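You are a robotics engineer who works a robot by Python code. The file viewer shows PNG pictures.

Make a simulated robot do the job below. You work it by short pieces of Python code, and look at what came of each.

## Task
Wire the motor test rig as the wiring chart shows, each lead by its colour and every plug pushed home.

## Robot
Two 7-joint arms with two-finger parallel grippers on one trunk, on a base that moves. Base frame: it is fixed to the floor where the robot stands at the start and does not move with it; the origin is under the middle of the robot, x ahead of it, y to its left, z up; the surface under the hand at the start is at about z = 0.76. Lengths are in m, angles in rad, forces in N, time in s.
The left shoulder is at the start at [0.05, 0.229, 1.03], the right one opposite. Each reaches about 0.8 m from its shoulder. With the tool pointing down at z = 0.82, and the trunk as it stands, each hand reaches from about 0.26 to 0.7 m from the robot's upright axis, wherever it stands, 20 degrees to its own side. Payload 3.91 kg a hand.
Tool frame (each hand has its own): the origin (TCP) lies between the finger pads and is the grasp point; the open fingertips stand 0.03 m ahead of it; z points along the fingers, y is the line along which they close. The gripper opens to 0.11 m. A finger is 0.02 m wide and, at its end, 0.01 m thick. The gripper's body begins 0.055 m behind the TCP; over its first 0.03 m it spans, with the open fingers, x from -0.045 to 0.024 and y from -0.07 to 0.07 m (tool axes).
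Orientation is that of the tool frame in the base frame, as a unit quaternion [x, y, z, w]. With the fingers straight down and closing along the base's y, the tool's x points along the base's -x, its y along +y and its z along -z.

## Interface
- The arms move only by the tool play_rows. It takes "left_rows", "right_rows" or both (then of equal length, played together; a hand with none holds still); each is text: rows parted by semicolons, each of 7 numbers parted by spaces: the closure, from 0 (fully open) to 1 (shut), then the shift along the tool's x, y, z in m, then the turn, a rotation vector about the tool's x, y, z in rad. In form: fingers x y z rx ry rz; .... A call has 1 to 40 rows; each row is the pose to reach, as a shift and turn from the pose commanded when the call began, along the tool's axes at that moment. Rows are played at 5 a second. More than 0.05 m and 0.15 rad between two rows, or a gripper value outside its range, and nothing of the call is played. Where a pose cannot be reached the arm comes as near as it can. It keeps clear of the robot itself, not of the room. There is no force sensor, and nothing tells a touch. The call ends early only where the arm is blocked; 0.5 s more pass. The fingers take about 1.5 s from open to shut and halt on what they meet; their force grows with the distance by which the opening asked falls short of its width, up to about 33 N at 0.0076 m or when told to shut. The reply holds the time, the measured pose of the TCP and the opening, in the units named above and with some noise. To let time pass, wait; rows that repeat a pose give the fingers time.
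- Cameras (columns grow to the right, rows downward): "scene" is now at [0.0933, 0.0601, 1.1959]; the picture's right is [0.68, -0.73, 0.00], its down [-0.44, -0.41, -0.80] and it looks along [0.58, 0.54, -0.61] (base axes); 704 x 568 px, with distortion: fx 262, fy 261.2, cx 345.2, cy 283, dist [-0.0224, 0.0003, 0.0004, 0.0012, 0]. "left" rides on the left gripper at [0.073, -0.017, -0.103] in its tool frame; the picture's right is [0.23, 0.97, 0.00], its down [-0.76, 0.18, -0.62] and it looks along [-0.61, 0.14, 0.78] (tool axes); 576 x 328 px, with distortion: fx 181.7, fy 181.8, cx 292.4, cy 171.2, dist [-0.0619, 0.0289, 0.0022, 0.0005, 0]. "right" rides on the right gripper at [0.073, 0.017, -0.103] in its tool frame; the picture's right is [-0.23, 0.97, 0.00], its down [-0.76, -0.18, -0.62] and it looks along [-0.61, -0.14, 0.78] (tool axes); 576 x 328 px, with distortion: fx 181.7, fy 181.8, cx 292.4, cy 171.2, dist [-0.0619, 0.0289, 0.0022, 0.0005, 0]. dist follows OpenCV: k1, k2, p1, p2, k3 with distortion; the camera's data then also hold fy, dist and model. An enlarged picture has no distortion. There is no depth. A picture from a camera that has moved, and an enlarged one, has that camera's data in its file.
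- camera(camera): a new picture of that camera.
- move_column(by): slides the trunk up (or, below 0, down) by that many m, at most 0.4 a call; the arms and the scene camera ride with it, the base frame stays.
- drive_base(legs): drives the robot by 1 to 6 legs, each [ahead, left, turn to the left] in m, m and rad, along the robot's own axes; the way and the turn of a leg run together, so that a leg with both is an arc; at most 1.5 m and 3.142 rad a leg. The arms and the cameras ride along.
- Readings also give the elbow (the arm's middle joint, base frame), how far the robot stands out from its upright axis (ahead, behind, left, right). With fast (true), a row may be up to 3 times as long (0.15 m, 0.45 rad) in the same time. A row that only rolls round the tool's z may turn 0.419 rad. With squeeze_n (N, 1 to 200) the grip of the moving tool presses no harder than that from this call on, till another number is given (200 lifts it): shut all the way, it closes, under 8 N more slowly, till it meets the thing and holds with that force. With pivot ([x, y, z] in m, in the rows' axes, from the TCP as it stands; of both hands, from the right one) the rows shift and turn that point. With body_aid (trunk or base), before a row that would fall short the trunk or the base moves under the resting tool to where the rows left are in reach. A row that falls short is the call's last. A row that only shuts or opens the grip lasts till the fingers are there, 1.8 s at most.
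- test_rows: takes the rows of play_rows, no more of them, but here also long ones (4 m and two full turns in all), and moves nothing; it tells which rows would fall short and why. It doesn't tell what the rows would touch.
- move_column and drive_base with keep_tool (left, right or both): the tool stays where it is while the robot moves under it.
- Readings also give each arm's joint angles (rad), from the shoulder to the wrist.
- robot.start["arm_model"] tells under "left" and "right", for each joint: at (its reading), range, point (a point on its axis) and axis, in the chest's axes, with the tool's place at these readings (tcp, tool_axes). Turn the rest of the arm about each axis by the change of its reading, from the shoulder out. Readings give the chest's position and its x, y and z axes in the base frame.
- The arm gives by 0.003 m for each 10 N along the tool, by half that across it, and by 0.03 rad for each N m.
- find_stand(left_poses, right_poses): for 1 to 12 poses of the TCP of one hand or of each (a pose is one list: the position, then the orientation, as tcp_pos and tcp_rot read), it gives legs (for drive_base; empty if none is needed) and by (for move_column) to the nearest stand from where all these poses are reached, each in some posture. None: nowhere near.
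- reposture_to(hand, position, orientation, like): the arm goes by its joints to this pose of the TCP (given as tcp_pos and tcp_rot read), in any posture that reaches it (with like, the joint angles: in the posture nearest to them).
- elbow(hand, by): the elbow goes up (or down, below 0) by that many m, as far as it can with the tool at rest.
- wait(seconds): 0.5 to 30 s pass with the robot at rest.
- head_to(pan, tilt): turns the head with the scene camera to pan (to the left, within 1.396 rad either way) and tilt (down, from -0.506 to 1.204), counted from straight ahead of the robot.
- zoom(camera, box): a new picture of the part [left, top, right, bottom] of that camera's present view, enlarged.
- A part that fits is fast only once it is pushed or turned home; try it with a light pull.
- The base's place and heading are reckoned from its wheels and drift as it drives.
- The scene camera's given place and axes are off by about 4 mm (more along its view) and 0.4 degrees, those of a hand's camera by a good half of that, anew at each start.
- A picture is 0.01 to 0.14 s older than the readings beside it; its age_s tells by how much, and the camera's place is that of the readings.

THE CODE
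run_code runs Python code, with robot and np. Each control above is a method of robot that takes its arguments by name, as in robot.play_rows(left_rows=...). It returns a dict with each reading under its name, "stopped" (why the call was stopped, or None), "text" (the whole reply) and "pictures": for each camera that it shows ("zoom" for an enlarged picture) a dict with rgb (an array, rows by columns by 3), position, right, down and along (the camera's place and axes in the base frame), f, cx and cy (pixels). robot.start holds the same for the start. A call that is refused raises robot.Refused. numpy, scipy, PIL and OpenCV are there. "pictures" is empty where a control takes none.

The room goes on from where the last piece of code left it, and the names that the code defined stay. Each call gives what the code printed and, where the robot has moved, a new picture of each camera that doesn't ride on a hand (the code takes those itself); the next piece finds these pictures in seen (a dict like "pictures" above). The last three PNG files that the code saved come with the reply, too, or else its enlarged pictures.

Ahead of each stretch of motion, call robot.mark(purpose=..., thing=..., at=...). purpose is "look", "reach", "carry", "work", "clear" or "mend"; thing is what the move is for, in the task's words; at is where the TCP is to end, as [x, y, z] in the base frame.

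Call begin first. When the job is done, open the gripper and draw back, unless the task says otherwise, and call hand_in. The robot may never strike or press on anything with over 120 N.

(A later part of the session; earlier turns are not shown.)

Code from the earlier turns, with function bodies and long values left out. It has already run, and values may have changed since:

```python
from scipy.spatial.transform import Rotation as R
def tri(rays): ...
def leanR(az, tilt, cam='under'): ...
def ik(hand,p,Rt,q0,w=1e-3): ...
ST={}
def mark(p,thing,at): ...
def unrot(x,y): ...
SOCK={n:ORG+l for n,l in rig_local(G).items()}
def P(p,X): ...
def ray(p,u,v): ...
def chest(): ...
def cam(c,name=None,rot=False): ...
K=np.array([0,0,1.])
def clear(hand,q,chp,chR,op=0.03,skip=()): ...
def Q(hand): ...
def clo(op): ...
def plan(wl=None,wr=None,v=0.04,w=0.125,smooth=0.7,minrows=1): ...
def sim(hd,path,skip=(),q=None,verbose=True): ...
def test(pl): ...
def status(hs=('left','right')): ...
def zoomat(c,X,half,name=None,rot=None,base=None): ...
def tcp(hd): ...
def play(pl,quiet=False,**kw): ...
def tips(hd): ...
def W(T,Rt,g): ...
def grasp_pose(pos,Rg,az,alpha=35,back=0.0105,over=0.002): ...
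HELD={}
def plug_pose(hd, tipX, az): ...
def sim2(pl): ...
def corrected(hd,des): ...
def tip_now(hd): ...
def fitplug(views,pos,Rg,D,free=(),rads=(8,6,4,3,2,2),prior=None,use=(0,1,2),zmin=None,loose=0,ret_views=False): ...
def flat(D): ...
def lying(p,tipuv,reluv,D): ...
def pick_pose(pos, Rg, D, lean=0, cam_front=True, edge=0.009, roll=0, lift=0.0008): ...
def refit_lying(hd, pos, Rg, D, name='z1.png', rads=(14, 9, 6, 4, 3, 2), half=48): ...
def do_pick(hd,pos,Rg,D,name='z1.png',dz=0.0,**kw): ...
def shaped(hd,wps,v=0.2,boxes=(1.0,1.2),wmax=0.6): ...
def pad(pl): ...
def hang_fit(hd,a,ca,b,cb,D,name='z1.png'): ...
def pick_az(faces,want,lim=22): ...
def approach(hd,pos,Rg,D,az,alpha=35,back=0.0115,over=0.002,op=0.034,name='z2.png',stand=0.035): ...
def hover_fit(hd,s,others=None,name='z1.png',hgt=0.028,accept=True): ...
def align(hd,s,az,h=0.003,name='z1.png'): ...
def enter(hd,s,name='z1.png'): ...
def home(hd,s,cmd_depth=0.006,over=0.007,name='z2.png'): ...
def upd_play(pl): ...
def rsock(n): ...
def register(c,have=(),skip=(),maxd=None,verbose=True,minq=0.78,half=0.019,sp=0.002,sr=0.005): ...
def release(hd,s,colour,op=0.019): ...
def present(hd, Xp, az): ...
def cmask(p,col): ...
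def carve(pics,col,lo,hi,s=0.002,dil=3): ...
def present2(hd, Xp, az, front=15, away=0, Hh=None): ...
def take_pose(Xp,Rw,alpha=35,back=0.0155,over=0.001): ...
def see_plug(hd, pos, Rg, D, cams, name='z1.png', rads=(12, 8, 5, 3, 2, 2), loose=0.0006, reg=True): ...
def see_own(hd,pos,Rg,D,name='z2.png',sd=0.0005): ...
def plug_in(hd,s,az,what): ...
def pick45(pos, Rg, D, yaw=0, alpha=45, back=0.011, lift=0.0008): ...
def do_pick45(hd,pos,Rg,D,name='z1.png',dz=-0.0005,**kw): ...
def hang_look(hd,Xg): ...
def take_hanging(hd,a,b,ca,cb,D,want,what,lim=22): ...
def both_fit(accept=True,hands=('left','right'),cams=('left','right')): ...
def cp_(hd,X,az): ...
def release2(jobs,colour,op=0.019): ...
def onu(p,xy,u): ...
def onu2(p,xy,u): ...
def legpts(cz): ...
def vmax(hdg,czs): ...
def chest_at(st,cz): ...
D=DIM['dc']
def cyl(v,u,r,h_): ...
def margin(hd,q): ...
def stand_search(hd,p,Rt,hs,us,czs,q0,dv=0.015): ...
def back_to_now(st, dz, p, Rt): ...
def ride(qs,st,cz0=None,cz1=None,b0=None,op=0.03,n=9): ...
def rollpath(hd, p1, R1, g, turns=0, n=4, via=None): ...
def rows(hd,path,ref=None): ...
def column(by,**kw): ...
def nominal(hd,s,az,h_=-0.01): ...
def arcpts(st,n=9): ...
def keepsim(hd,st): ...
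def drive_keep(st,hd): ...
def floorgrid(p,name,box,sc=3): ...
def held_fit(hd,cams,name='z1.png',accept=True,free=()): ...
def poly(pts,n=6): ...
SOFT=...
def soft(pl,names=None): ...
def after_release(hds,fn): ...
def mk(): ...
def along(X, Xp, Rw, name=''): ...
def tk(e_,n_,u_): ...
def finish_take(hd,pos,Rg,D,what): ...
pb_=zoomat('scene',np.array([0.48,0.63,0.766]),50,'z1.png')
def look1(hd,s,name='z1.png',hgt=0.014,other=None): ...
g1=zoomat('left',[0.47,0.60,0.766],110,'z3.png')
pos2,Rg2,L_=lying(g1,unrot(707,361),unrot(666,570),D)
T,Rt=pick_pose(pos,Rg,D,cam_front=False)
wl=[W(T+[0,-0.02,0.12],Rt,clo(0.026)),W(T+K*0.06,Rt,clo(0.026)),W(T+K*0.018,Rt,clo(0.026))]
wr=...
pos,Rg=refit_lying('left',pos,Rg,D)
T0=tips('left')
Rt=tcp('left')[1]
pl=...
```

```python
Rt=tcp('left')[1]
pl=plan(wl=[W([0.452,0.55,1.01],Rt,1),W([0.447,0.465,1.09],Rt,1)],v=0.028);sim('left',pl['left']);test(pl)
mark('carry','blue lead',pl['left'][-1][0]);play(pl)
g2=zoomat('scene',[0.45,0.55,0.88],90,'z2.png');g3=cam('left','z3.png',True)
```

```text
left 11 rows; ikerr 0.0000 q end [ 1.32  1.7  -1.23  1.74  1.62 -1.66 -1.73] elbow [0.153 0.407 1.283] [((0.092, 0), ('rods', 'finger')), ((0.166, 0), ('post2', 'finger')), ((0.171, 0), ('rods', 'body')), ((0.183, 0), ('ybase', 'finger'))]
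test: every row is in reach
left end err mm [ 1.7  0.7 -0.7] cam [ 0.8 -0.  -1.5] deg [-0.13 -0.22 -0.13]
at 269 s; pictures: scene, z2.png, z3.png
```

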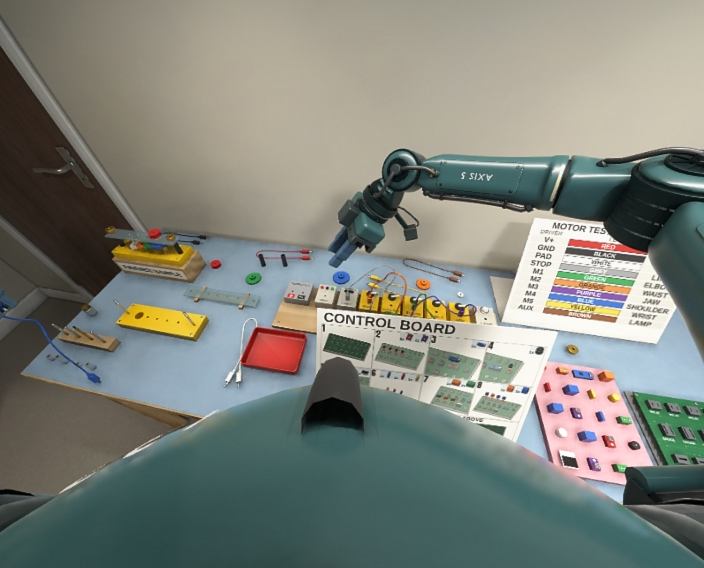

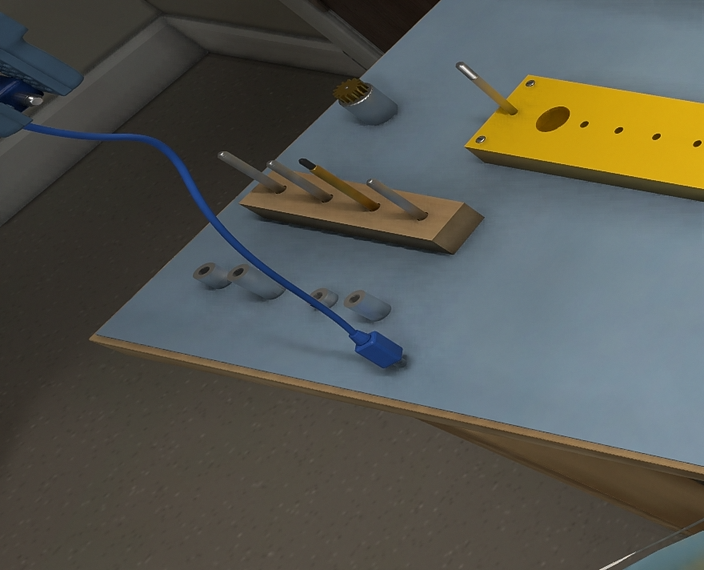

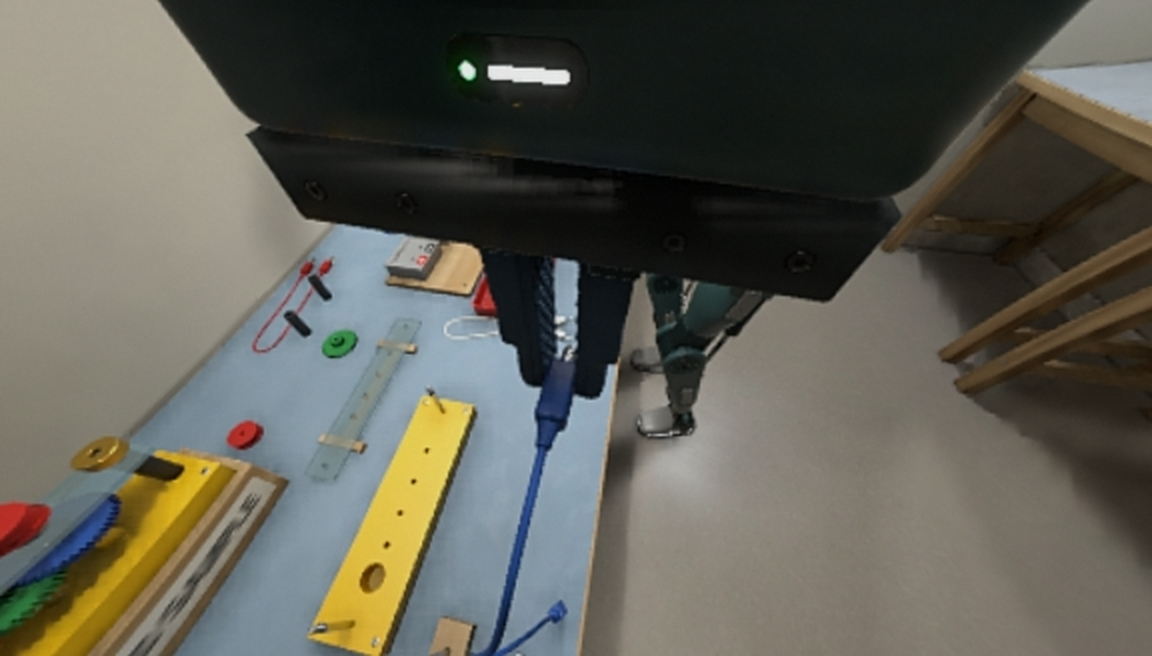

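```python
T0=tips('left');Rt=tcp('left')[1]
Rr=R.from_rotvec(np.array([0,-1,0])*np.radians(15)).as_matrix()@Rt;print(Rr[:,2])
pa=shaped('left',[W(T0+K*0.14+[0,-0.005,0],Rt,1),W([0.705,0.0,1.325],Rr,1)],v=0.2)
pl={'left':pa};sim2(pl);test(pl)
```

```text
[ 0.2588  0.     -0.9659]
left 28 rows; ikerr 0.0710 q end [-0.98  2.54  1.57  1.69  1.87 -1.44 -0.67] elbow [0.416 0.302 1.42 ] [((0.273, 0), ('rods', 'finger')), ((0.292, 21), ('chart', 'finger')), ((0.302, 0), ('post1', 'finger')), ((0.319, 0), ('post2', 'finger'))]
hands apart (0.111, 26, 'right', 'wrist') grip distance [0.55 0.55 0.55 0.52 0.44 0.36 0.3  0.29 0.29 0.29] max 0.553
test: every row is in reach
at 269 s; pictures: scene
```

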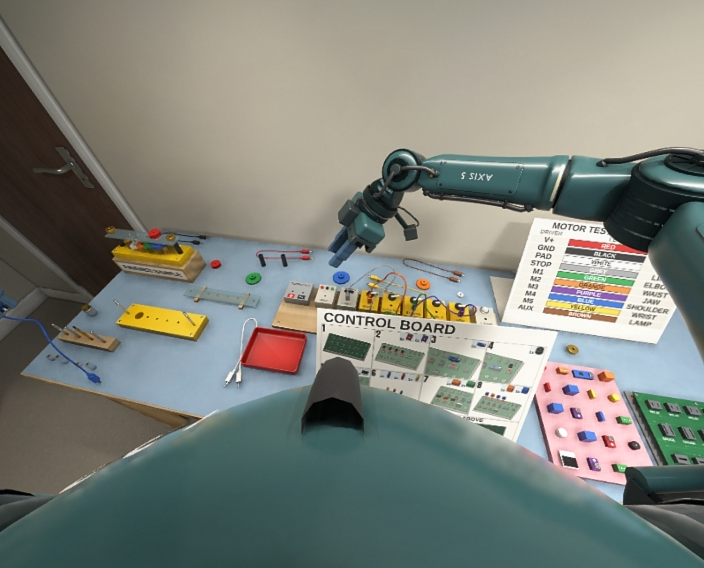

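```python
def trace(hd,pa,sub=3,every=3):
    chp,chR=chest();q=Q(hd);pp,RR_=tcp(hd);out=[];mx=0
    for p_,R_,g_ in pa:
        q0=q.copy()
        for s_ in np.linspace(0,1,sub+1)[1:]:
            Ri=R.from_rotvec(R.from_matrix(R_@RR_.T).as_rotvec()*s_).as_matrix()@RR_
            q,e=ik(hd,chR.T@(pp+(p_-pp)*s_-chp),chR.T@Ri,q,w=3e-3)
        pp,RR_=p_,R_;out.append((q.copy(),e));mx=max(mx,np.abs(q-q0).max())
    for q,e in out[::every]+[out[-1]]: print('   ',q.round(2),round(e,4))
    print('  max joint step',round(mx,2))
trace('left',pa)
Rr=R.from_rotvec(np.array([0,-1,0])*np.radians(30)).as_matrix()@Rt
Rm=R.from_rotvec(np.array([0,-1,0])*np.radians(15)).as_matrix()@Rt
pa2=shaped('left',[W(T0+K*0.11+[0.01,-0.005,0],Rm,1),W([0.60,0.36,1.25],Rr,1),W([0.705,0.0,1.325],Rr,1)],v=0.2);print();trace('left',pa2);test({'left':pa2})
```

```text
[ 1.28  1.7  -1.19  1.74  1.62 -1.65 -1.73] 0.0
    [ 1.3   1.7  -1.16  1.74  1.63 -1.7  -1.73] 0.0
    [ 1.37  1.64 -1.05  1.72  1.64 -1.89 -1.69] 0.0
    [ 0.14  1.84  0.17  1.74  1.89 -1.8  -1.56] 0.0
    [-0.1   2.1   0.4   1.81  2.13 -1.61 -1.38] 0.0
    [-0.29  2.38  0.6   1.79  2.3  -1.42 -1.2 ] 0.0
    [-0.63  2.54  1.07  1.64  2.19 -1.5  -0.91] 0.0
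    [-0.97  2.54  1.57  1.65  1.9  -1.56 -0.7 ] 0.0429
    [-0.98  2.54  1.57  1.68  1.88 -1.46 -0.67] 0.0679
    [-0.98  2.54  1.57  1.69  1.87 -1.44 -0.67] 0.071
    [-0.98  2.54  1.57  1.69  1.87 -1.44 -0.67] 0.071
  max joint step 1.12

    [ 1.28  1.7  -1.19  1.74  1.62 -1.65 -1.73] 0.0
    [ 1.3   1.72 -1.17  1.75  1.64 -1.66 -1.74] 0.0
    [ 1.37  1.72 -1.08  1.78  1.68 -1.68 -1.7 ] 0.0
    [ 1.46  1.61 -0.97  1.83  1.68 -1.68 -1.53] 0.0
    [ 1.53  1.37 -0.93  1.9   1.59 -1.69 -1.26] 0.0
    [ 1.64  1.06 -0.96  1.93  1.5  -1.78 -0.95] 0.0
    [ 1.74  0.71 -1.04  1.85  1.44 -1.85 -0.71] 0.0
    [ 1.82  0.45 -1.1   1.69  1.4  -1.86 -0.6 ] 0.0
    [ 1.85  0.34 -1.12  1.61  1.38 -1.86 -0.57] 0.0
    [ 1.85  0.33 -1.12  1.6   1.38 -1.86 -0.57] 0.0
    [ 1.85  0.33 -1.12  1.6   1.38 -1.86 -0.57] 0.0
  max joint step 0.12
test: every row is in reach
at 269 s; pictures: scene
```

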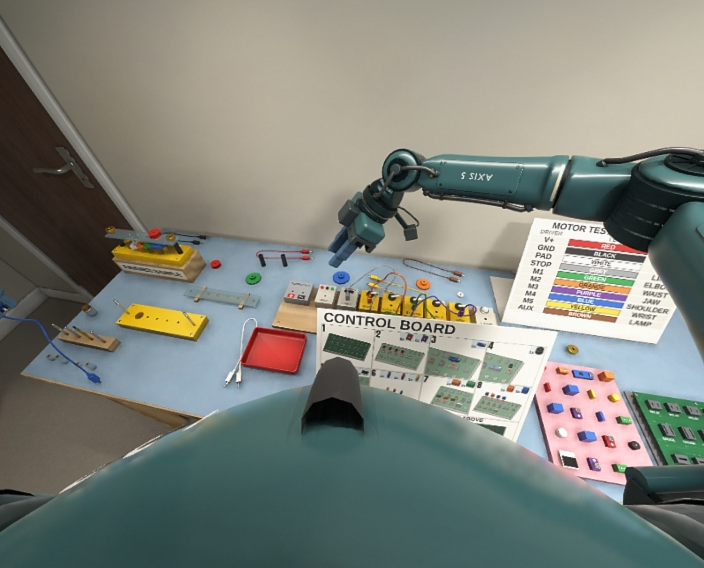

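```python
pl={'left':pa2};sim2(pl)
mark('carry','blue lead',pa2[-1][0]);t0=ST['clock'];play(pl);print(ST['clock']-t0,len(pa2)*0.2);status(['left'])
a,b=hang_look('right',np.array([0.715,0.10,0.995]))
```

```text
left 28 rows; ikerr 0.0000 q end [ 1.86  0.33 -1.13  1.6   1.38 -1.85 -0.57] elbow [0.492 0.238 1.363] [((0.273, 0), ('rods', 'finger')), ((0.298, 19), ('chart', 'finger')), ((0.302, 0), ('post1', 'finger')), ((0.314, 25), ('wall', 'finger'))]
hands apart (0.111, 25, 'right', 'wrist') grip distance [0.55 0.55 0.54 0.5  0.43 0.35 0.3  0.28 0.29 0.29] max 0.551
left end err mm [0.9 0.8 0.1] cam [-0.  -0.5  0.2] deg [-0.08 -0.08 -0.21]
5.900000000000034 5.6000000000000005
left tips [0.705 0.    1.325] open 0.0108 q [ 1.91  0.36 -1.21  1.6   1.44 -1.79 -0.56] elbow [0.487 0.247 1.38 ] [(0.31, 'chart', 'finger'), (0.313, 'wall', 'finger')]
t 275.1 chest [ 0.2193 -0.1286  1.2719]
moves px 0
at 275 s; pictures: scene, z1.png
```

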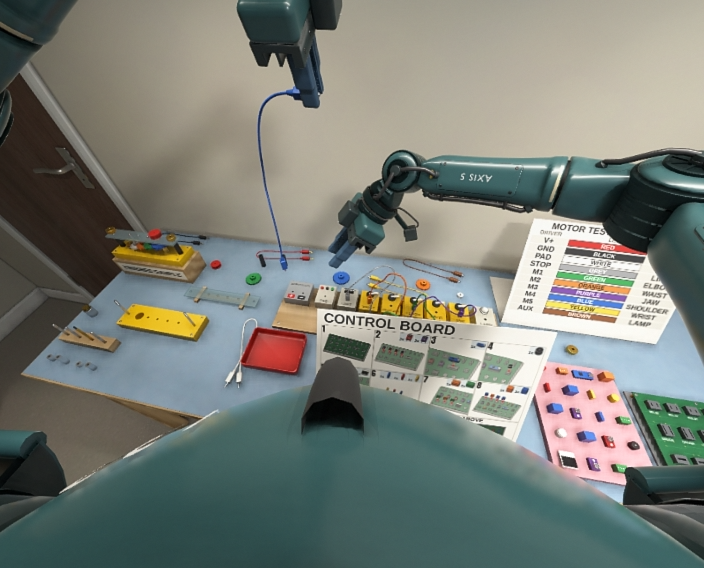

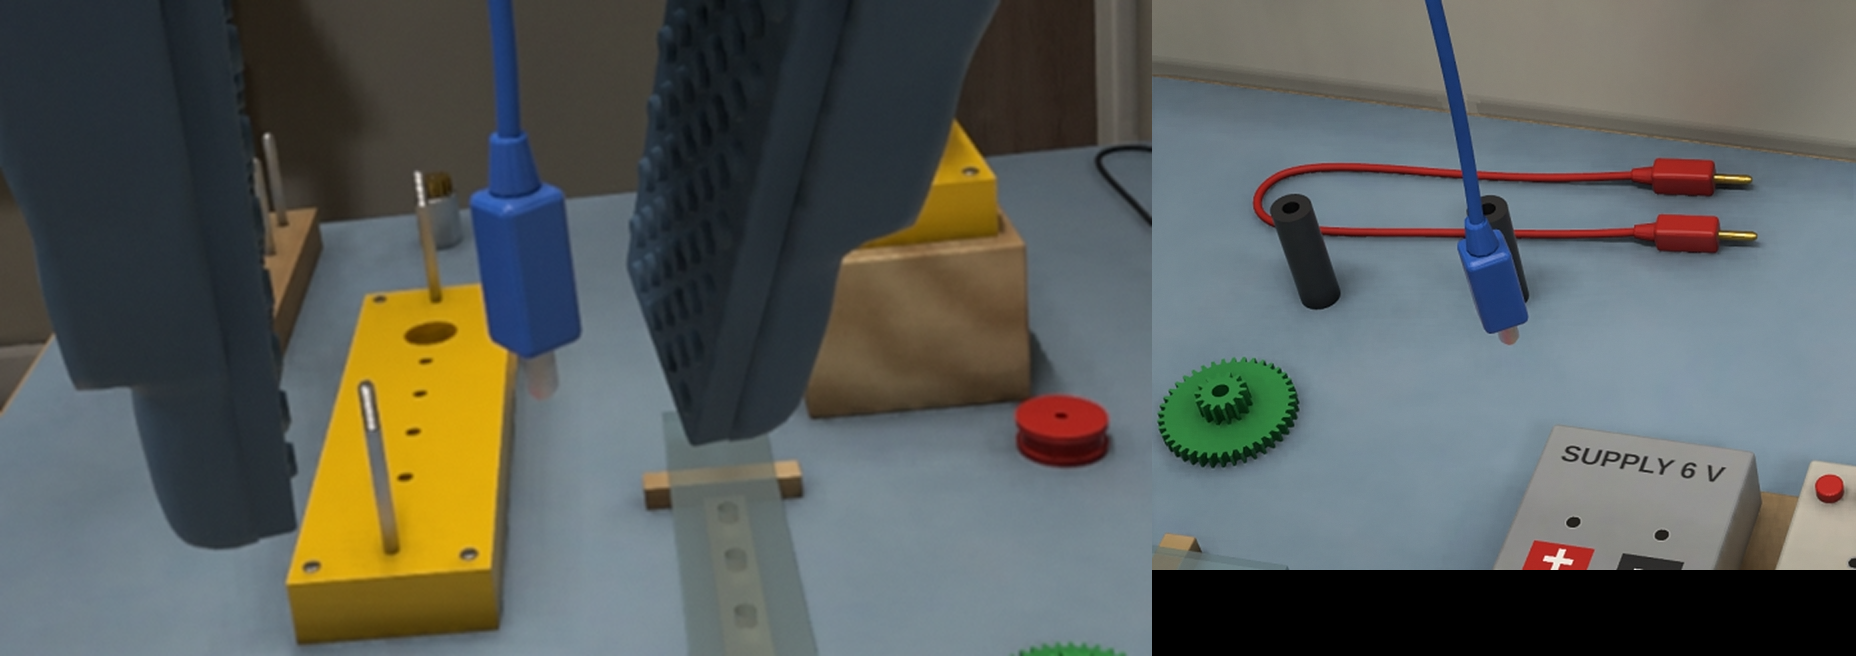

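```python
ca,cb=[(544,399),(509,135)],[(1510,344),(1477,222)]
pos,Rg,fa=hang_fit('right',a,[unrot(*c_) for c_ in ca],b,[(x-1152,y) for x,y in cb],D)
chp,chR=chest()
for az in(fa-90,fa-180,pick_az(fa,-72,25)):
    T,Rt=grasp_pose(pos,Rg,az);q,e=ik('right',chR.T@(T-0.03*Rt[:,2]-chp),chR.T@Rt,Q('right'));print(round(az),q.round(2),round(e,4),clear('right',q,chp,chR)[:2])
```

```text
hanging [0.7084 0.1028 0.9911] axis [ 0.01  -0.022 -1.   ] faces at 33 support 0.76 ray gap mm 2.0
-57 [ 1.45 -0.11 -1.7   0.72 -0.99  1.19  1.86] 0.0 [(0.103, 'chart', 'body'), (0.127, 'chart', 'finger')]
-147 [ 1.71 -0.13 -2.03  1.41  1.12 -0.94  1.41] 0.0 [(0.042, 'chart', 'cam'), (0.083, 'chart', 'wrist')]
-57 [ 1.45 -0.11 -1.7   0.72 -0.99  1.19  1.86] 0.0 [(0.103, 'chart', 'body'), (0.127, 'chart', 'finger')]
at 275 s; pictures: z1.png
```

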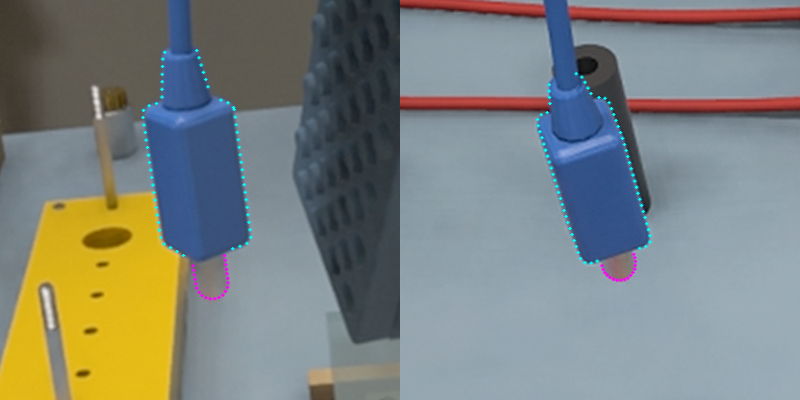

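```python
ok=take_hanging('right',a,b,ca,cb,D,-70,'blue lead',lim=10);print(ok);status()
```

```text
hanging [0.7084 0.1028 0.9911] axis [ 0.01  -0.022 -1.   ] faces at 33 support 0.76 ray gap mm 2.0
right 8 rows; ikerr 0.0000 q end [ 1.46 -0.08 -1.71  0.79 -1.    1.14  1.93] elbow [ 0.602 -0.248  1.236] [((0.096, 0), ('chart', 'finger')), ((0.098, 0), ('chart', 'body')), ((0.129, 0), ('chart', 'cam')), ((0.146, 7), ('chart', 'elb'))]
hands apart (0.089, 3, 'right', 'wrist') grip distance [0.29 0.29 0.3  0.3  0.31 0.32 0.33 0.34] max 0.337
test: every row is in reach
right end err mm [-0.6 -0.8 -1. ] cam [-0.1  0.4 -0.8] deg [-0.23 -0.04 -0.  ]
expected [ 8.2  0.  38.3] seen [10.2 -0.4 41.2] alpha 38.1 support 0.83
right held: front [10.87  0.2  40.15] alpha 35.3 side 0.3 support 0.62 open 0.011
True
left tips [0.705 0.    1.325] open 0.0108 q [ 1.91  0.36 -1.21  1.6   1.44 -1.79 -0.56] elbow [0.487 0.247 1.38 ] [(0.309, 'chart', 'finger'), (0.313, 'wall', 'finger')]
right tips [0.7065 0.1046 1.0041] open 0.011 q [ 1.46 -0.08 -1.7   0.78 -1.    1.15  1.92] elbow [ 0.6   -0.245  1.236] [(0.101, 'chart', 'body'), (0.136, 'chart', 'finger')]
t 277.9 chest [ 0.2192 -0.1285  1.2719]
at 278 s; pictures: scene, z1.png, z2.png, z3.png
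```

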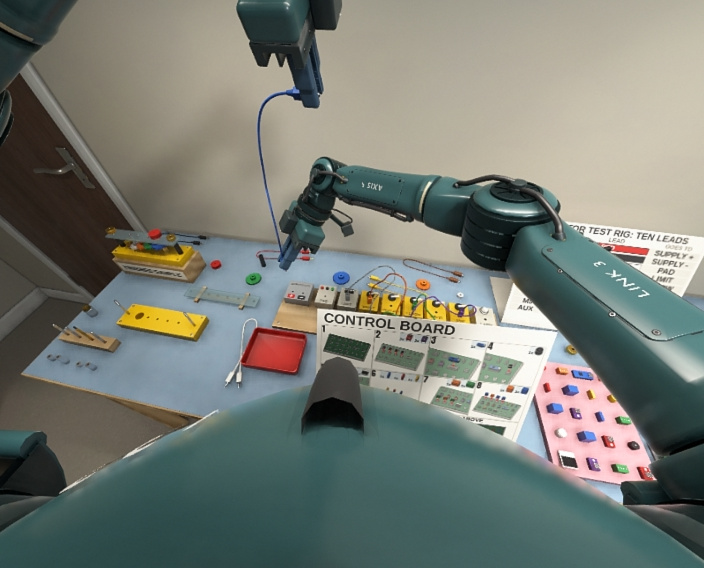

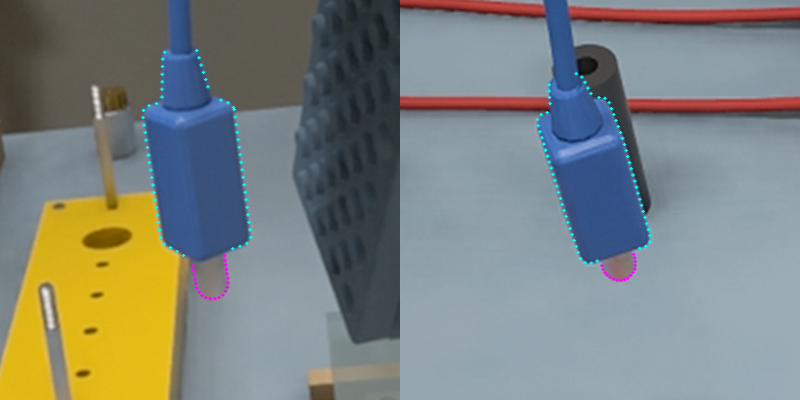

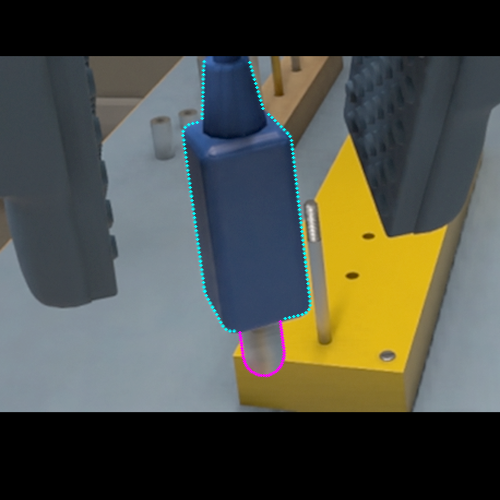

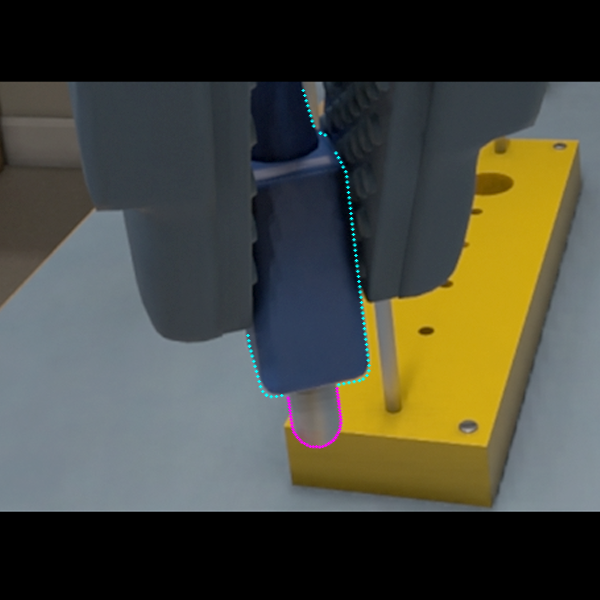

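```python
azR=-66
pR,RR=plug_pose('right',np.array([0.765,-0.222,0.965]),azR)
RL=leanR(100,52,'top');pL_=W([0.755,-0.07,1.075],RL,1)[0]
wl=rollpath('left',pL_,RL,1,turns=0,via=[np.array([0.70,0.06,1.33]),np.array([0.72,0.05,1.265]),np.array([0.74,-0.01,1.18])])
R0=tcp('right')[1];Rm=R.from_matrix([R0,RR]).mean().as_matrix()
wr=[W([0.72,0.01,1.01],Rm,1),W([0.74,-0.10,1.045],RR,1),W([0.755,-0.195,1.035],RR,1),(pR,RR,1)]
pl=plan(wl=wl,wr=wr,v=0.04,w=0.135);sim2(pl);test(pl);soft(pl);trace('left',pl['left'],every=5)
```

```text
roll 154
left 23 rows; ikerr 0.0714 q end [ 1.98  0.21 -2.52  1.35  0.42  0.7  -1.82] elbow [0.501 0.209 1.379] [((0.077, 20), ('chart', 'body')), ((0.125, 20), ('chart', 'wrist')), ((0.126, 20), ('chart', 'finger')), ((0.166, 20), ('chart', 'fore'))]
right 23 rows; ikerr 0.0000 q end [ 1.44  0.77 -1.7   1.27 -0.96  1.22  1.64] elbow [ 0.574 -0.503  1.239] [((0.098, 1), ('chart', 'body')), ((0.113, 4), ('chart', 'finger')), ((0.14, 22), ('chart', 'elb')), ((0.148, 0), ('chart', 'wrist'))]
hands apart (0.092, 0, 'right', 'fore') grip distance [0.33 0.31 0.3  0.29 0.26 0.25 0.23 0.22 0.21 0.2  0.19 0.18] max 0.333
test: left hand would fall short: row 17, 18, 19, 20, 21, 22, 23 (row 17: joint 7 at its end (1 is at the shoulder); short by 0.007 m and 0.052 rad; the last pose is in reach with the trunk moved by -0.2 m; with body_aid the robot looks for a place from which the rows are in reach)
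left arch (0.109, 22, 'finger') end (0.109, 22, 'finger')
right arch (0.046, 13, 'finger') end (0.059, 22, 'finger')
    [ 1.91  0.37 -1.2   1.61  1.45 -1.78 -0.6 ] 0.0
    [ 1.78  0.56 -1.12  1.64  1.55 -1.65 -1.38] 0.0
    [ 1.59  0.61 -1.08  1.63  1.61 -1.47 -2.15] 0.0
    [ 1.37  0.53 -1.08  1.57  1.63 -1.27 -2.91] 0.0
    [ 1.97  0.43 -2.29  1.79  1.57 -0.06 -2.97] 0.0714
    [ 1.97  0.22 -2.5   1.35  0.38  0.69 -1.8 ] 0.0
  max joint step 1.21
at 278 s; pictures: scene
```

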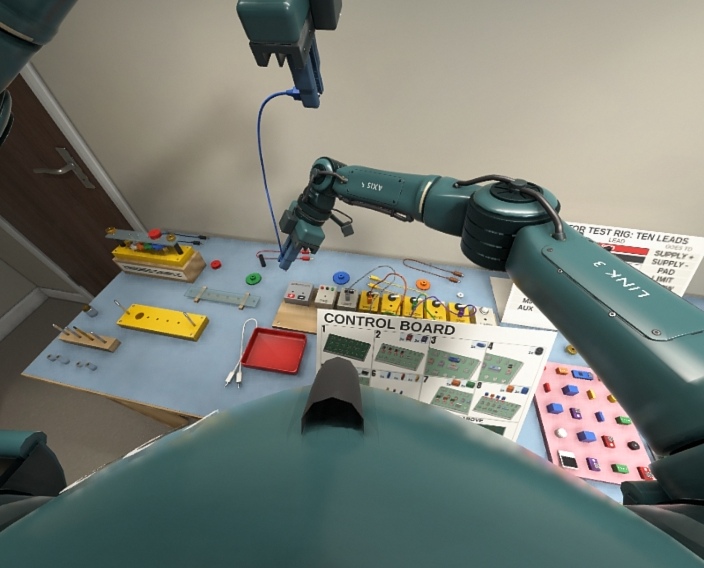

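```python
wl=rollpath('left',pL_,RL,1,turns=-1,via=[np.array([0.72,0.06,1.33]),np.array([0.74,0.05,1.265]),np.array([0.75,-0.01,1.18])])
pl=plan(wl=wl,wr=wr,v=0.04,w=0.135);sim2(pl);test(pl);soft(pl);trace('left',pl['left'],every=5)
```

```text
roll -206
left 30 rows; ikerr 0.0000 q end [ 1.14  0.41 -1.07  1.35  1.76 -1.13  2.28] elbow [0.474 0.258 1.159] [((0.107, 29), ('chart', 'body')), ((0.146, 29), ('chart', 'finger')), ((0.165, 29), ('chart', 'wrist')), ((0.198, 29), ('chart', 'fore'))]
right 30 rows; ikerr 0.0000 q end [ 1.44  0.77 -1.7   1.27 -0.96  1.22  1.64] elbow [ 0.574 -0.503  1.239] [((0.098, 2), ('chart', 'body')), ((0.113, 6), ('chart', 'finger')), ((0.14, 29), ('chart', 'elb')), ((0.148, 0), ('chart', 'wrist'))]
hands apart (0.09, 0, 'right', 'fore') grip distance [0.33 0.31 0.3  0.28 0.25 0.24 0.22 0.21 0.2  0.19] max 0.333
test: every row is in reach
left arch (0.109, 29, 'finger') end (0.109, 29, 'finger')
right arch (0.046, 17, 'finger') end (0.059, 29, 'finger')
    [ 1.91  0.36 -1.2   1.6   1.45 -1.79 -0.53] 0.0
    [ 1.8   0.47 -1.13  1.55  1.5  -1.71 -0.1 ] 0.0
    [ 1.67  0.53 -1.08  1.52  1.55 -1.61  0.42] 0.0
    [ 1.52  0.54 -1.05  1.51  1.6  -1.47  0.98] 0.0
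    [ 1.37  0.49 -1.06  1.49  1.63 -1.32  1.54] 0.0
    [ 1.23  0.43 -1.07  1.41  1.7  -1.21  2.02] 0.0
    [ 1.14  0.4  -1.07  1.35  1.76 -1.13  2.28] 0.0
  max joint step 0.12
at 278 s; pictures: scene
```

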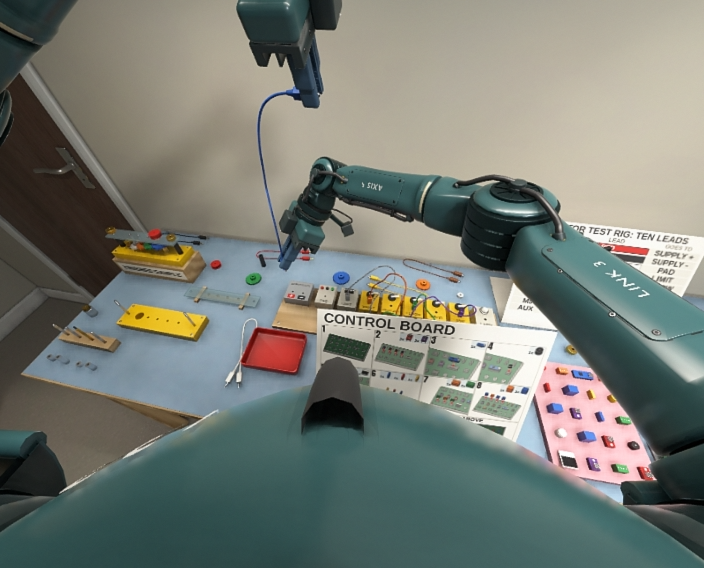

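```python
pL_=W([0.755,-0.05,1.095],RL,1)[0]
wl=rollpath('left',pL_,RL,1,turns=-1,via=[np.array([0.72,0.06,1.33]),np.array([0.74,0.055,1.275]),np.array([0.75,0.0,1.20])])
pl=plan(wl=wl,wr=wr,v=0.04,w=0.135)
mark('carry','blue lead to SHOULDER',pR);play(pl);status()
for c_ in('scene','left','right'): register(c_)
c=zoomat('scene',[0.76,-0.19,0.93],90,'z1.png');b=zoomat('right',[0.75,-0.2,0.85],150,'z2.png');a=zoomat('left',[0.75,-0.2,0.85],130,'z3.png')
```

```text
roll -206
left end err mm [1.2 0.8 1. ] cam [ 1.6 -0.9  0. ] deg [ 0.   -0.04  0.06]
right end err mm [ 1.   0.7 -1.4] cam [ 0.  -0.3 -1.2] deg [-0.1  -0.16  0.26]
left tips [ 0.755 -0.05   1.095] open 0.0109 q [ 1.17  0.44 -1.05  1.35  1.8  -1.18  2.27] elbow [0.47  0.267 1.164] [(0.126, 'chart', 'body'), (0.156, 'chart', 'finger')]
right tips [ 0.7639 -0.2192  0.9895] open 0.0109 q [ 1.43  0.77 -1.68  1.25 -0.98  1.24  1.64] elbow [ 0.576 -0.503  1.236] [(0.117, 'chart', 'body'), (0.136, 'chart', 'elb')]
t 284.4 chest [ 0.218  -0.1282  1.27  ]
scene reg shift mm [ 0.5 -1.  -0.6] deg [0.05 0.   0.04] S+(0.93,0.0px) S-(0.94,0.1px) PAD(0.99,0.0px) SHOULDER(0.99,0.1px) WRIST(0.99,0.2px) LAMP(0.99,0.2px)
left no sockets
right reg shift mm [ 0.6 -1.5 -1.3] deg [-0.03 -0.08 -0.28] V+(0.89,0.2px) GND(0.91,0.1px) dPAD(0.94,0.2px) SHOULDER(0.98,0.1px)
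at 284 s; pictures: scene, z1.png, z2.png, z3.png
```

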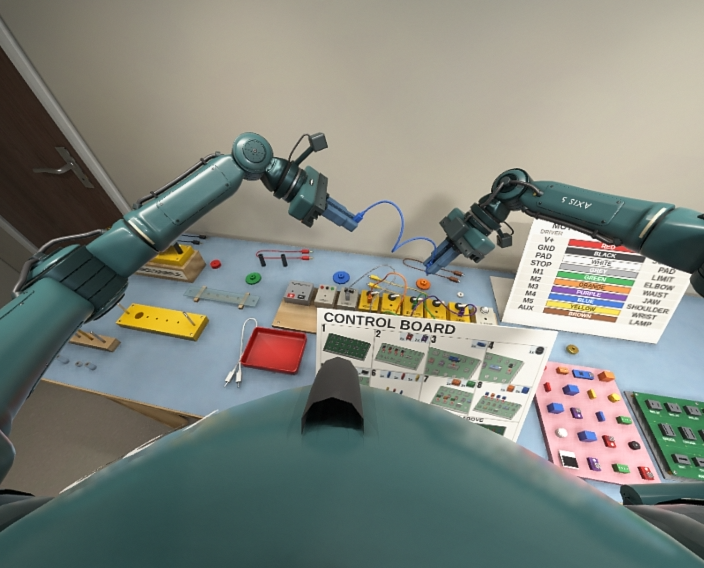

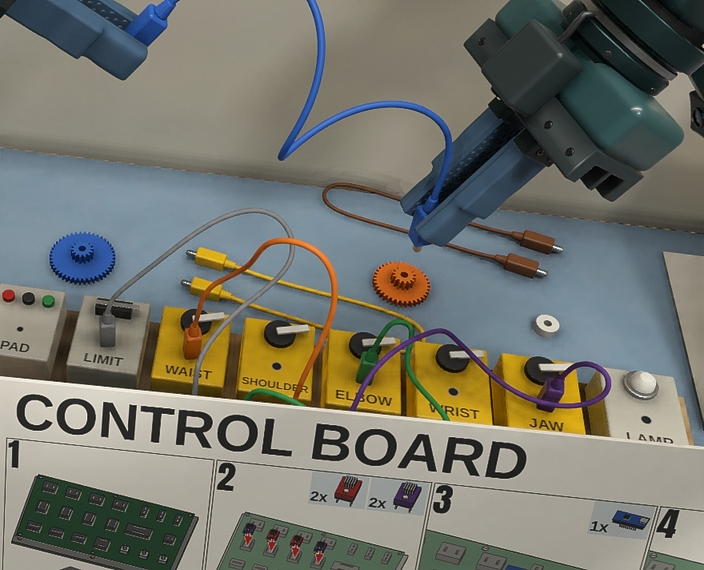

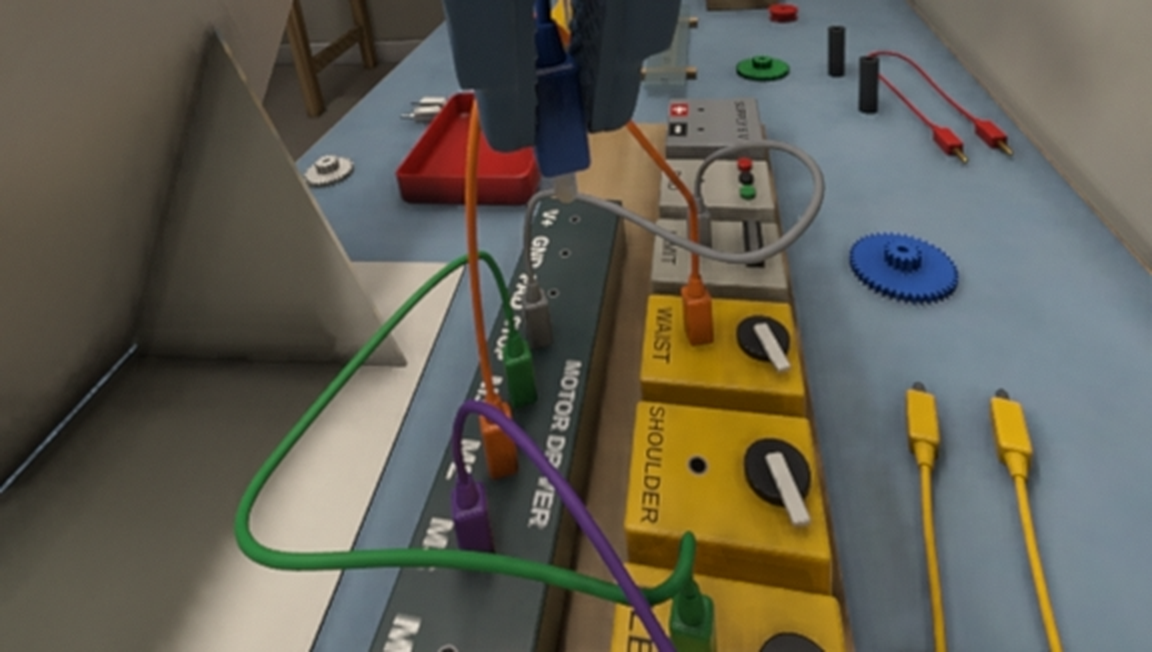

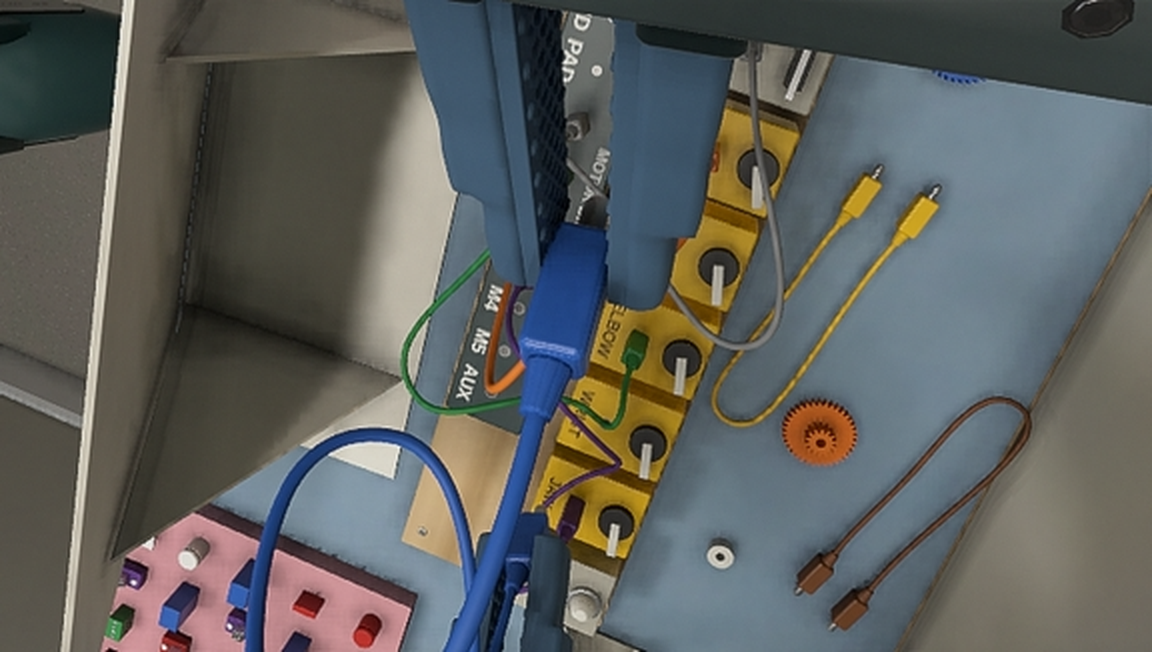

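```python
def trace_cable(p1,pts1,p2,poly2,zr=(0.8,1.05)):
    # for each pixel of p1, the point of its ray that falls nearest to the polyline seen in p2
    L=poly(poly2,12);out=[]
    for uv in pts1:
        o_,d_=ray(p1,*uv);ts=np.linspace(0.03,0.9,900);X=o_+ts[:,None]*d_;X=X[(X[:,2]>zr[0])&(X[:,2]<zr[1])]
        q=np.atleast_2d(P(p2,X));dd=np.linalg.norm(q[:,None]-L[None],axis=2).min(1);i=dd.argmin();out.append(np.r_[X[i],dd[i]])
    return np.array(out)
U=lambda L:[unrot(*x) for x in L]
print('green');print(trace_cable(b,U([(480,257),(380,335),(290,440),(242,525),(300,560),(420,556),(540,575),(640,598),(688,545)]),a,U([(490,252),(440,295),(408,340),(405,375),(435,408),(480,410),(520,402),(570,405),(610,427),(626,390),(632,365)])).round(3))
print('purple');print(trace_cable(b,U([(458,440),(475,407),(520,435),(570,495),(620,570),(660,640)]),c,[(350,412),(370,380),(400,350),(425,333),(445,330),(470,350),(500,380),(540,402)]).round(3))
print('grey');print(trace_cable(b,U([(570,196),(620,215),(680,244),(740,259),(800,225),(821,180),(770,145),(715,152)]),c,[(196,393),(207,350),(235,313),(275,278),(293,245),(283,220),(250,209),(215,222),(170,255),(125,293)]).round(3))
oR=held_fit('right',['scene'],accept=False)
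```

```text
green
[[ 0.734 -0.207  0.935  0.456]
 [ 0.71  -0.227  0.924  0.347]
 [ 0.672 -0.228  0.883  0.276]
 [ 0.673 -0.252  0.882  2.783]
 [ 0.668 -0.234  0.84   0.257]
 [ 0.724 -0.251  0.88   0.354]
 [ 0.751 -0.243  0.869  0.977]
 [ 0.776 -0.242  0.864  0.497]
 [ 0.788 -0.236  0.876  0.319]]
purple
[[ 0.713 -0.205  0.861  0.21 ]
 [ 0.741 -0.24   0.918  0.33 ]
 [ 0.745 -0.227  0.895  4.854]
 [ 0.758 -0.23   0.88   5.37 ]
 [ 0.77  -0.235  0.862  2.515]
 [ 0.782 -0.251  0.866  0.035]]
grey
[[ 0.737 -0.115  0.893  0.804]
 [ 0.759 -0.123  0.89   0.601]
 [ 0.784 -0.14   0.89   0.41 ]
 [ 0.805 -0.152  0.894  0.649]
 [ 0.834 -0.065  0.846  0.618]
 [ 0.837 -0.112  0.901  0.233]
 [ 0.817 -0.132  0.927  0.37 ]
 [ 0.797 -0.069  0.887  0.168]]
right reg shift mm [ 0.6 -1.5 -1.3] deg [-0.03 -0.08 -0.28] V+(0.89,0.2px) GND(0.92,0.1px) dPAD(0.94,0.2px) SHOULDER(0.98,0.1px)
scene reg shift mm [ 0.5 -0.9 -0.6] deg [ 0.04 -0.    0.04] S+(0.93,0.1px) S-(0.93,0.0px) PAD(0.99,0.1px) SHOULDER(0.99,0.2px) WRIST(0.99,0.1px) LAMP(0.99,0.2px)
right in tool [10.98  0.26 39.38] was [10.87  0.2  40.15] alpha 36.1 axis [ 0.012 -0.017 -1.   ] support [0.66, 0.65]
at 284 s; pictures: z1.png
```

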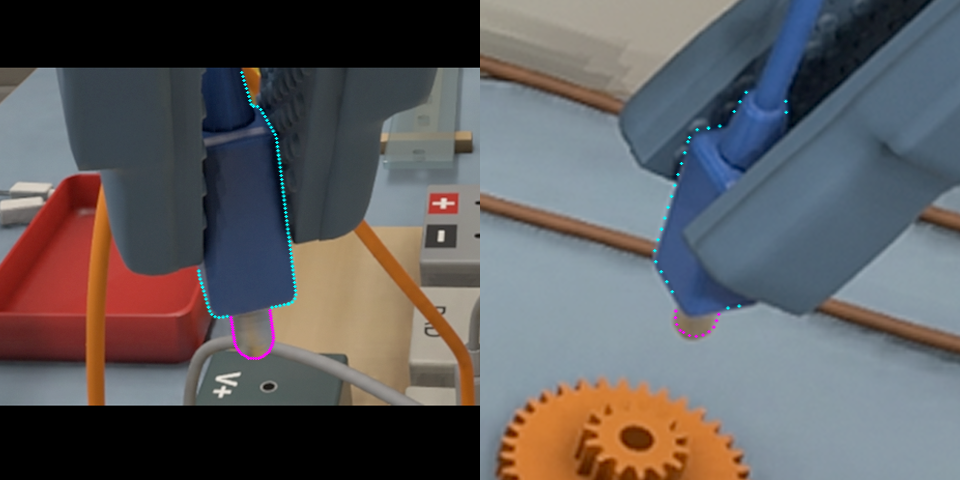

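```python
HELD['right'].update(pos=oR[1],R=oR[2])
SOFT['grey']=poly([(0.711,-0.106,0.84),(0.72,-0.11,0.885),(0.737,-0.115,0.893),(0.784,-0.14,0.89),(0.805,-0.152,0.894),(0.83,-0.15,0.905),(0.84,-0.115,0.905),(0.797,-0.05,0.88),(0.787,-0.032,0.84)])
for azR in(-75,-82,-90):
    S=SOCK['SHOULDER']
    wr=[cp_('right',S+[-0.004,-0.03,0.10],azR),cp_('right',S+[0,-0.018,0.04],azR),cp_('right',S+[0,0,0.014],azR)]
    wl=[W([0.76,-0.05,1.09],RL,1),W([0.765,-0.05,1.08],RL,1),W([0.77,-0.05,1.07],RL,1)]
    pl=plan(wl=wl,wr=wr,v=0.022);print(azR);sim('right',pl['right']+[cp_('right',S-K*0.01,azR)]);soft({'right':pl['right']})
```

```text
-75
right 11 rows; ikerr 0.0000 q end [ 1.11  0.41 -1.66  0.73 -0.93  1.01  1.48] elbow [ 0.583 -0.401  1.138] [((0.0, 10), ('knobs', 'finger')), ((0.011, 10), ('devices', 'finger')), ((0.024, 10), ('chart', 'elb')), ((0.036, 10), ('driver', 'finger'))]
right arch (0.009, 9, 'body') end (0.009, 9, 'body')
right grey (0.015, 8, 'finger') end (0.015, 9, 'finger')
-82
right 11 rows; ikerr 0.0000 q end [ 1.11  0.47 -1.67  0.87 -0.96  0.88  1.63] elbow [ 0.58  -0.421  1.141] [((0.001, 10), ('knobs', 'finger')), ((0.011, 10), ('devices', 'finger')), ((0.022, 10), ('chart', 'elb')), ((0.035, 10), ('driver', 'finger'))]
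right arch (0.0, 9, 'body') end (0.0, 9, 'body')
right grey (0.017, 6, 'finger') end (0.017, 9, 'finger')
-90
right 11 rows; ikerr 0.0000 q end [ 1.11  0.53 -1.7   1.   -1.01  0.74  1.82] elbow [ 0.576 -0.439  1.145] [((0.001, 10), ('knobs', 'finger')), ((0.011, 10), ('devices', 'finger')), ((0.02, 10), ('chart', 'elb')), ((0.034, 10), ('driver', 'finger'))]
right arch (-0.003, 8, 'body') end (-0.003, 9, 'body')
right grey (0.018, 6, 'finger') end (0.019, 9, 'finger')
at 284 s; pictures: none, as the robot has not moved
```

```python
azR=-77
wr=[cp_('right',S+[-0.004,-0.03,0.10],azR),cp_('right',S+[0,-0.018,0.04],azR),cp_('right',S+[0,0,0.014],azR)]
pl=plan(wl=wl,wr=wr,v=0.022);sim2(pl);test(pl)
mark('carry','blue lead to SHOULDER',wr[-1][0]);play(pl);status(['right'])
e=look1('right','SHOULDER',hgt=0.02)
b=cam('right','z2.png',True);c=zoomat('scene',[0.76,-0.16,0.95],90,'z3.png')
```

```text
left 10 rows; ikerr 0.0000 q end [ 1.15  0.4  -1.06  1.25  1.8  -1.17  2.19] elbow [0.475 0.256 1.16 ] [((0.122, 8), ('chart', 'body')), ((0.156, 0), ('chart', 'finger')), ((0.179, 9), ('chart', 'wrist')), ((0.2, 9), ('wall', 'body'))]
right 10 rows; ikerr 0.0000 q end [ 1.16  0.48 -1.68  0.88 -0.96  0.97  1.59] elbow [ 0.585 -0.422  1.153] [((0.02, 9), ('knobs', 'finger')), ((0.035, 9), ('devices', 'finger')), ((0.04, 9), ('chart', 'elb')), ((0.049, 9), ('driver', 'finger'))]
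hands apart (0.158, 1, 'right', 'body') grip distance [0.21 0.21 0.21 0.22 0.23 0.24 0.25 0.25 0.26 0.26] max 0.256
test: every row is in reach
left end err mm [ 0.4 -1.   0.4] cam [0.9 0.2 1.2] deg [ 0.09 -0.23 -0.12]
right end err mm [ 0.4  1.3 -0.8] cam [ 2.1  0.6 -0.6] deg [ 0.09 -0.18  0.22]
right tips [ 0.7848 -0.1543  0.8411] open 0.0109 q [ 1.15  0.48 -1.66  0.88 -0.96  0.97  1.58] elbow [ 0.584 -0.421  1.152] [(0.02, 'knobs', 'finger'), (0.034, 'devices', 'finger')]
t 286.7 chest [ 0.218  -0.1283  1.27  ]
right SHOULDER tip-socket mm [-0.7   0.38 15.12] axis [ 0.003  0.005 -1.   ] by ['V+', 'GND', 'dPAD']
at 287 s; pictures: scene, z1.png, z2.png, z3.png
```

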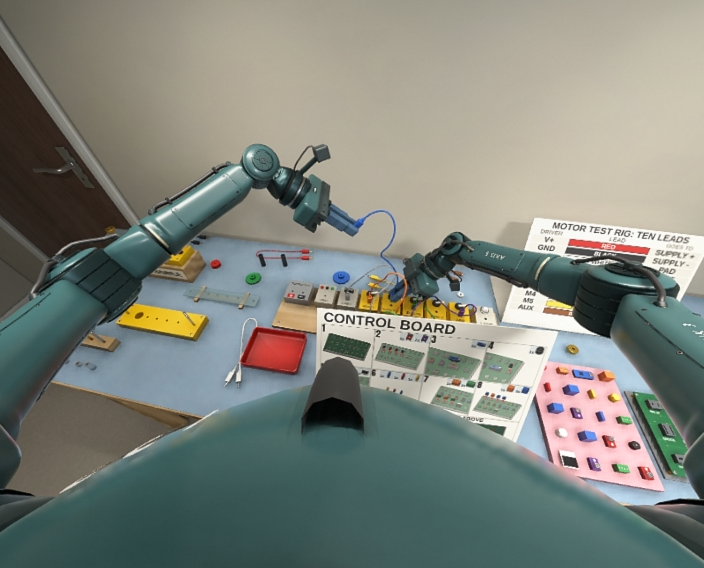

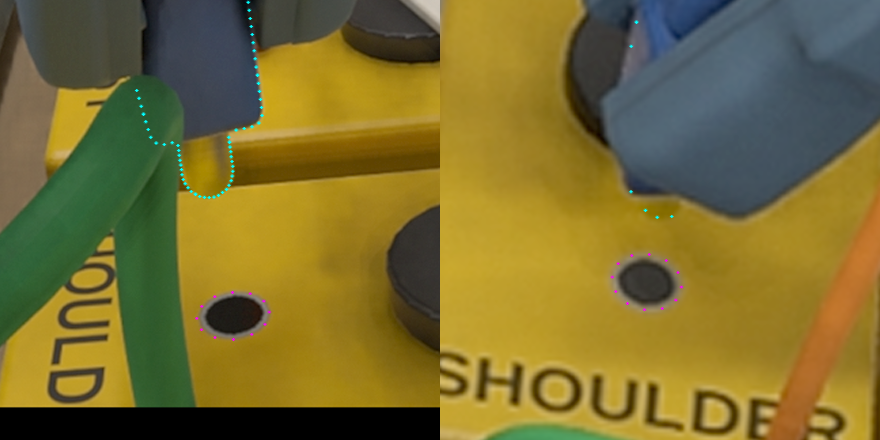

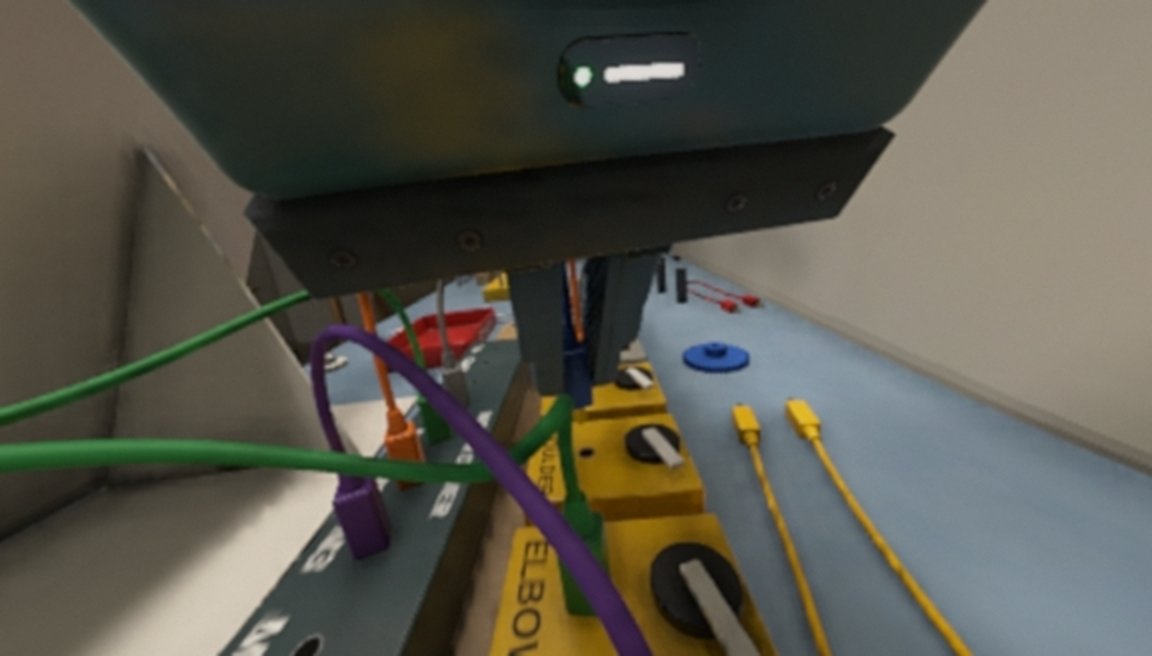

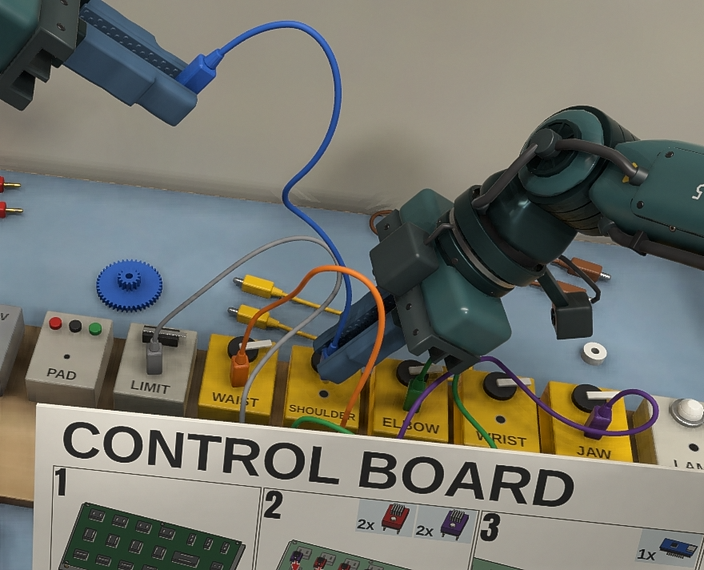

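```python
register('right')
mark('carry','blue lead to SHOULDER',tcp('right')[0]-K*0.011)
tg=corrected('right',plug_pose('right',S+K*0.004,azR));play(plan(wr=[tg+(1,)],v=0.008,w=0.04),quiet=True)
e=look1('right','SHOULDER')
register('right');t_,ax=tip_now('right');print('with the socket itself',((t_-S)*1000).round(2))
```

```text
right reg shift mm [-1.6 -2.6 -1.3] deg [ 0.01  0.02 -0.06] V+(0.85,0.2px) GND(0.91,0.0px) dPAD(0.93,0.2px) SHOULDER(0.98,0.0px)
right SHOULDER tip-socket mm [ 0.49 -0.3   4.28] axis [-0.005 -0.004 -1.   ] by ['V+', 'GND', 'dPAD', 'M4']
right reg shift mm [-0.5 -3.2 -1.3] deg [ 0.06 -0.06 -0.15] V+(0.85,0.1px) GND(0.90,0.1px) dPAD(0.92,0.1px) M4(0.90,0.0px) SHOULDER(0.98,0.0px)
with the socket itself [ 0.42 -0.27  4.26]
at 288 s; pictures: scene, z1.png
```

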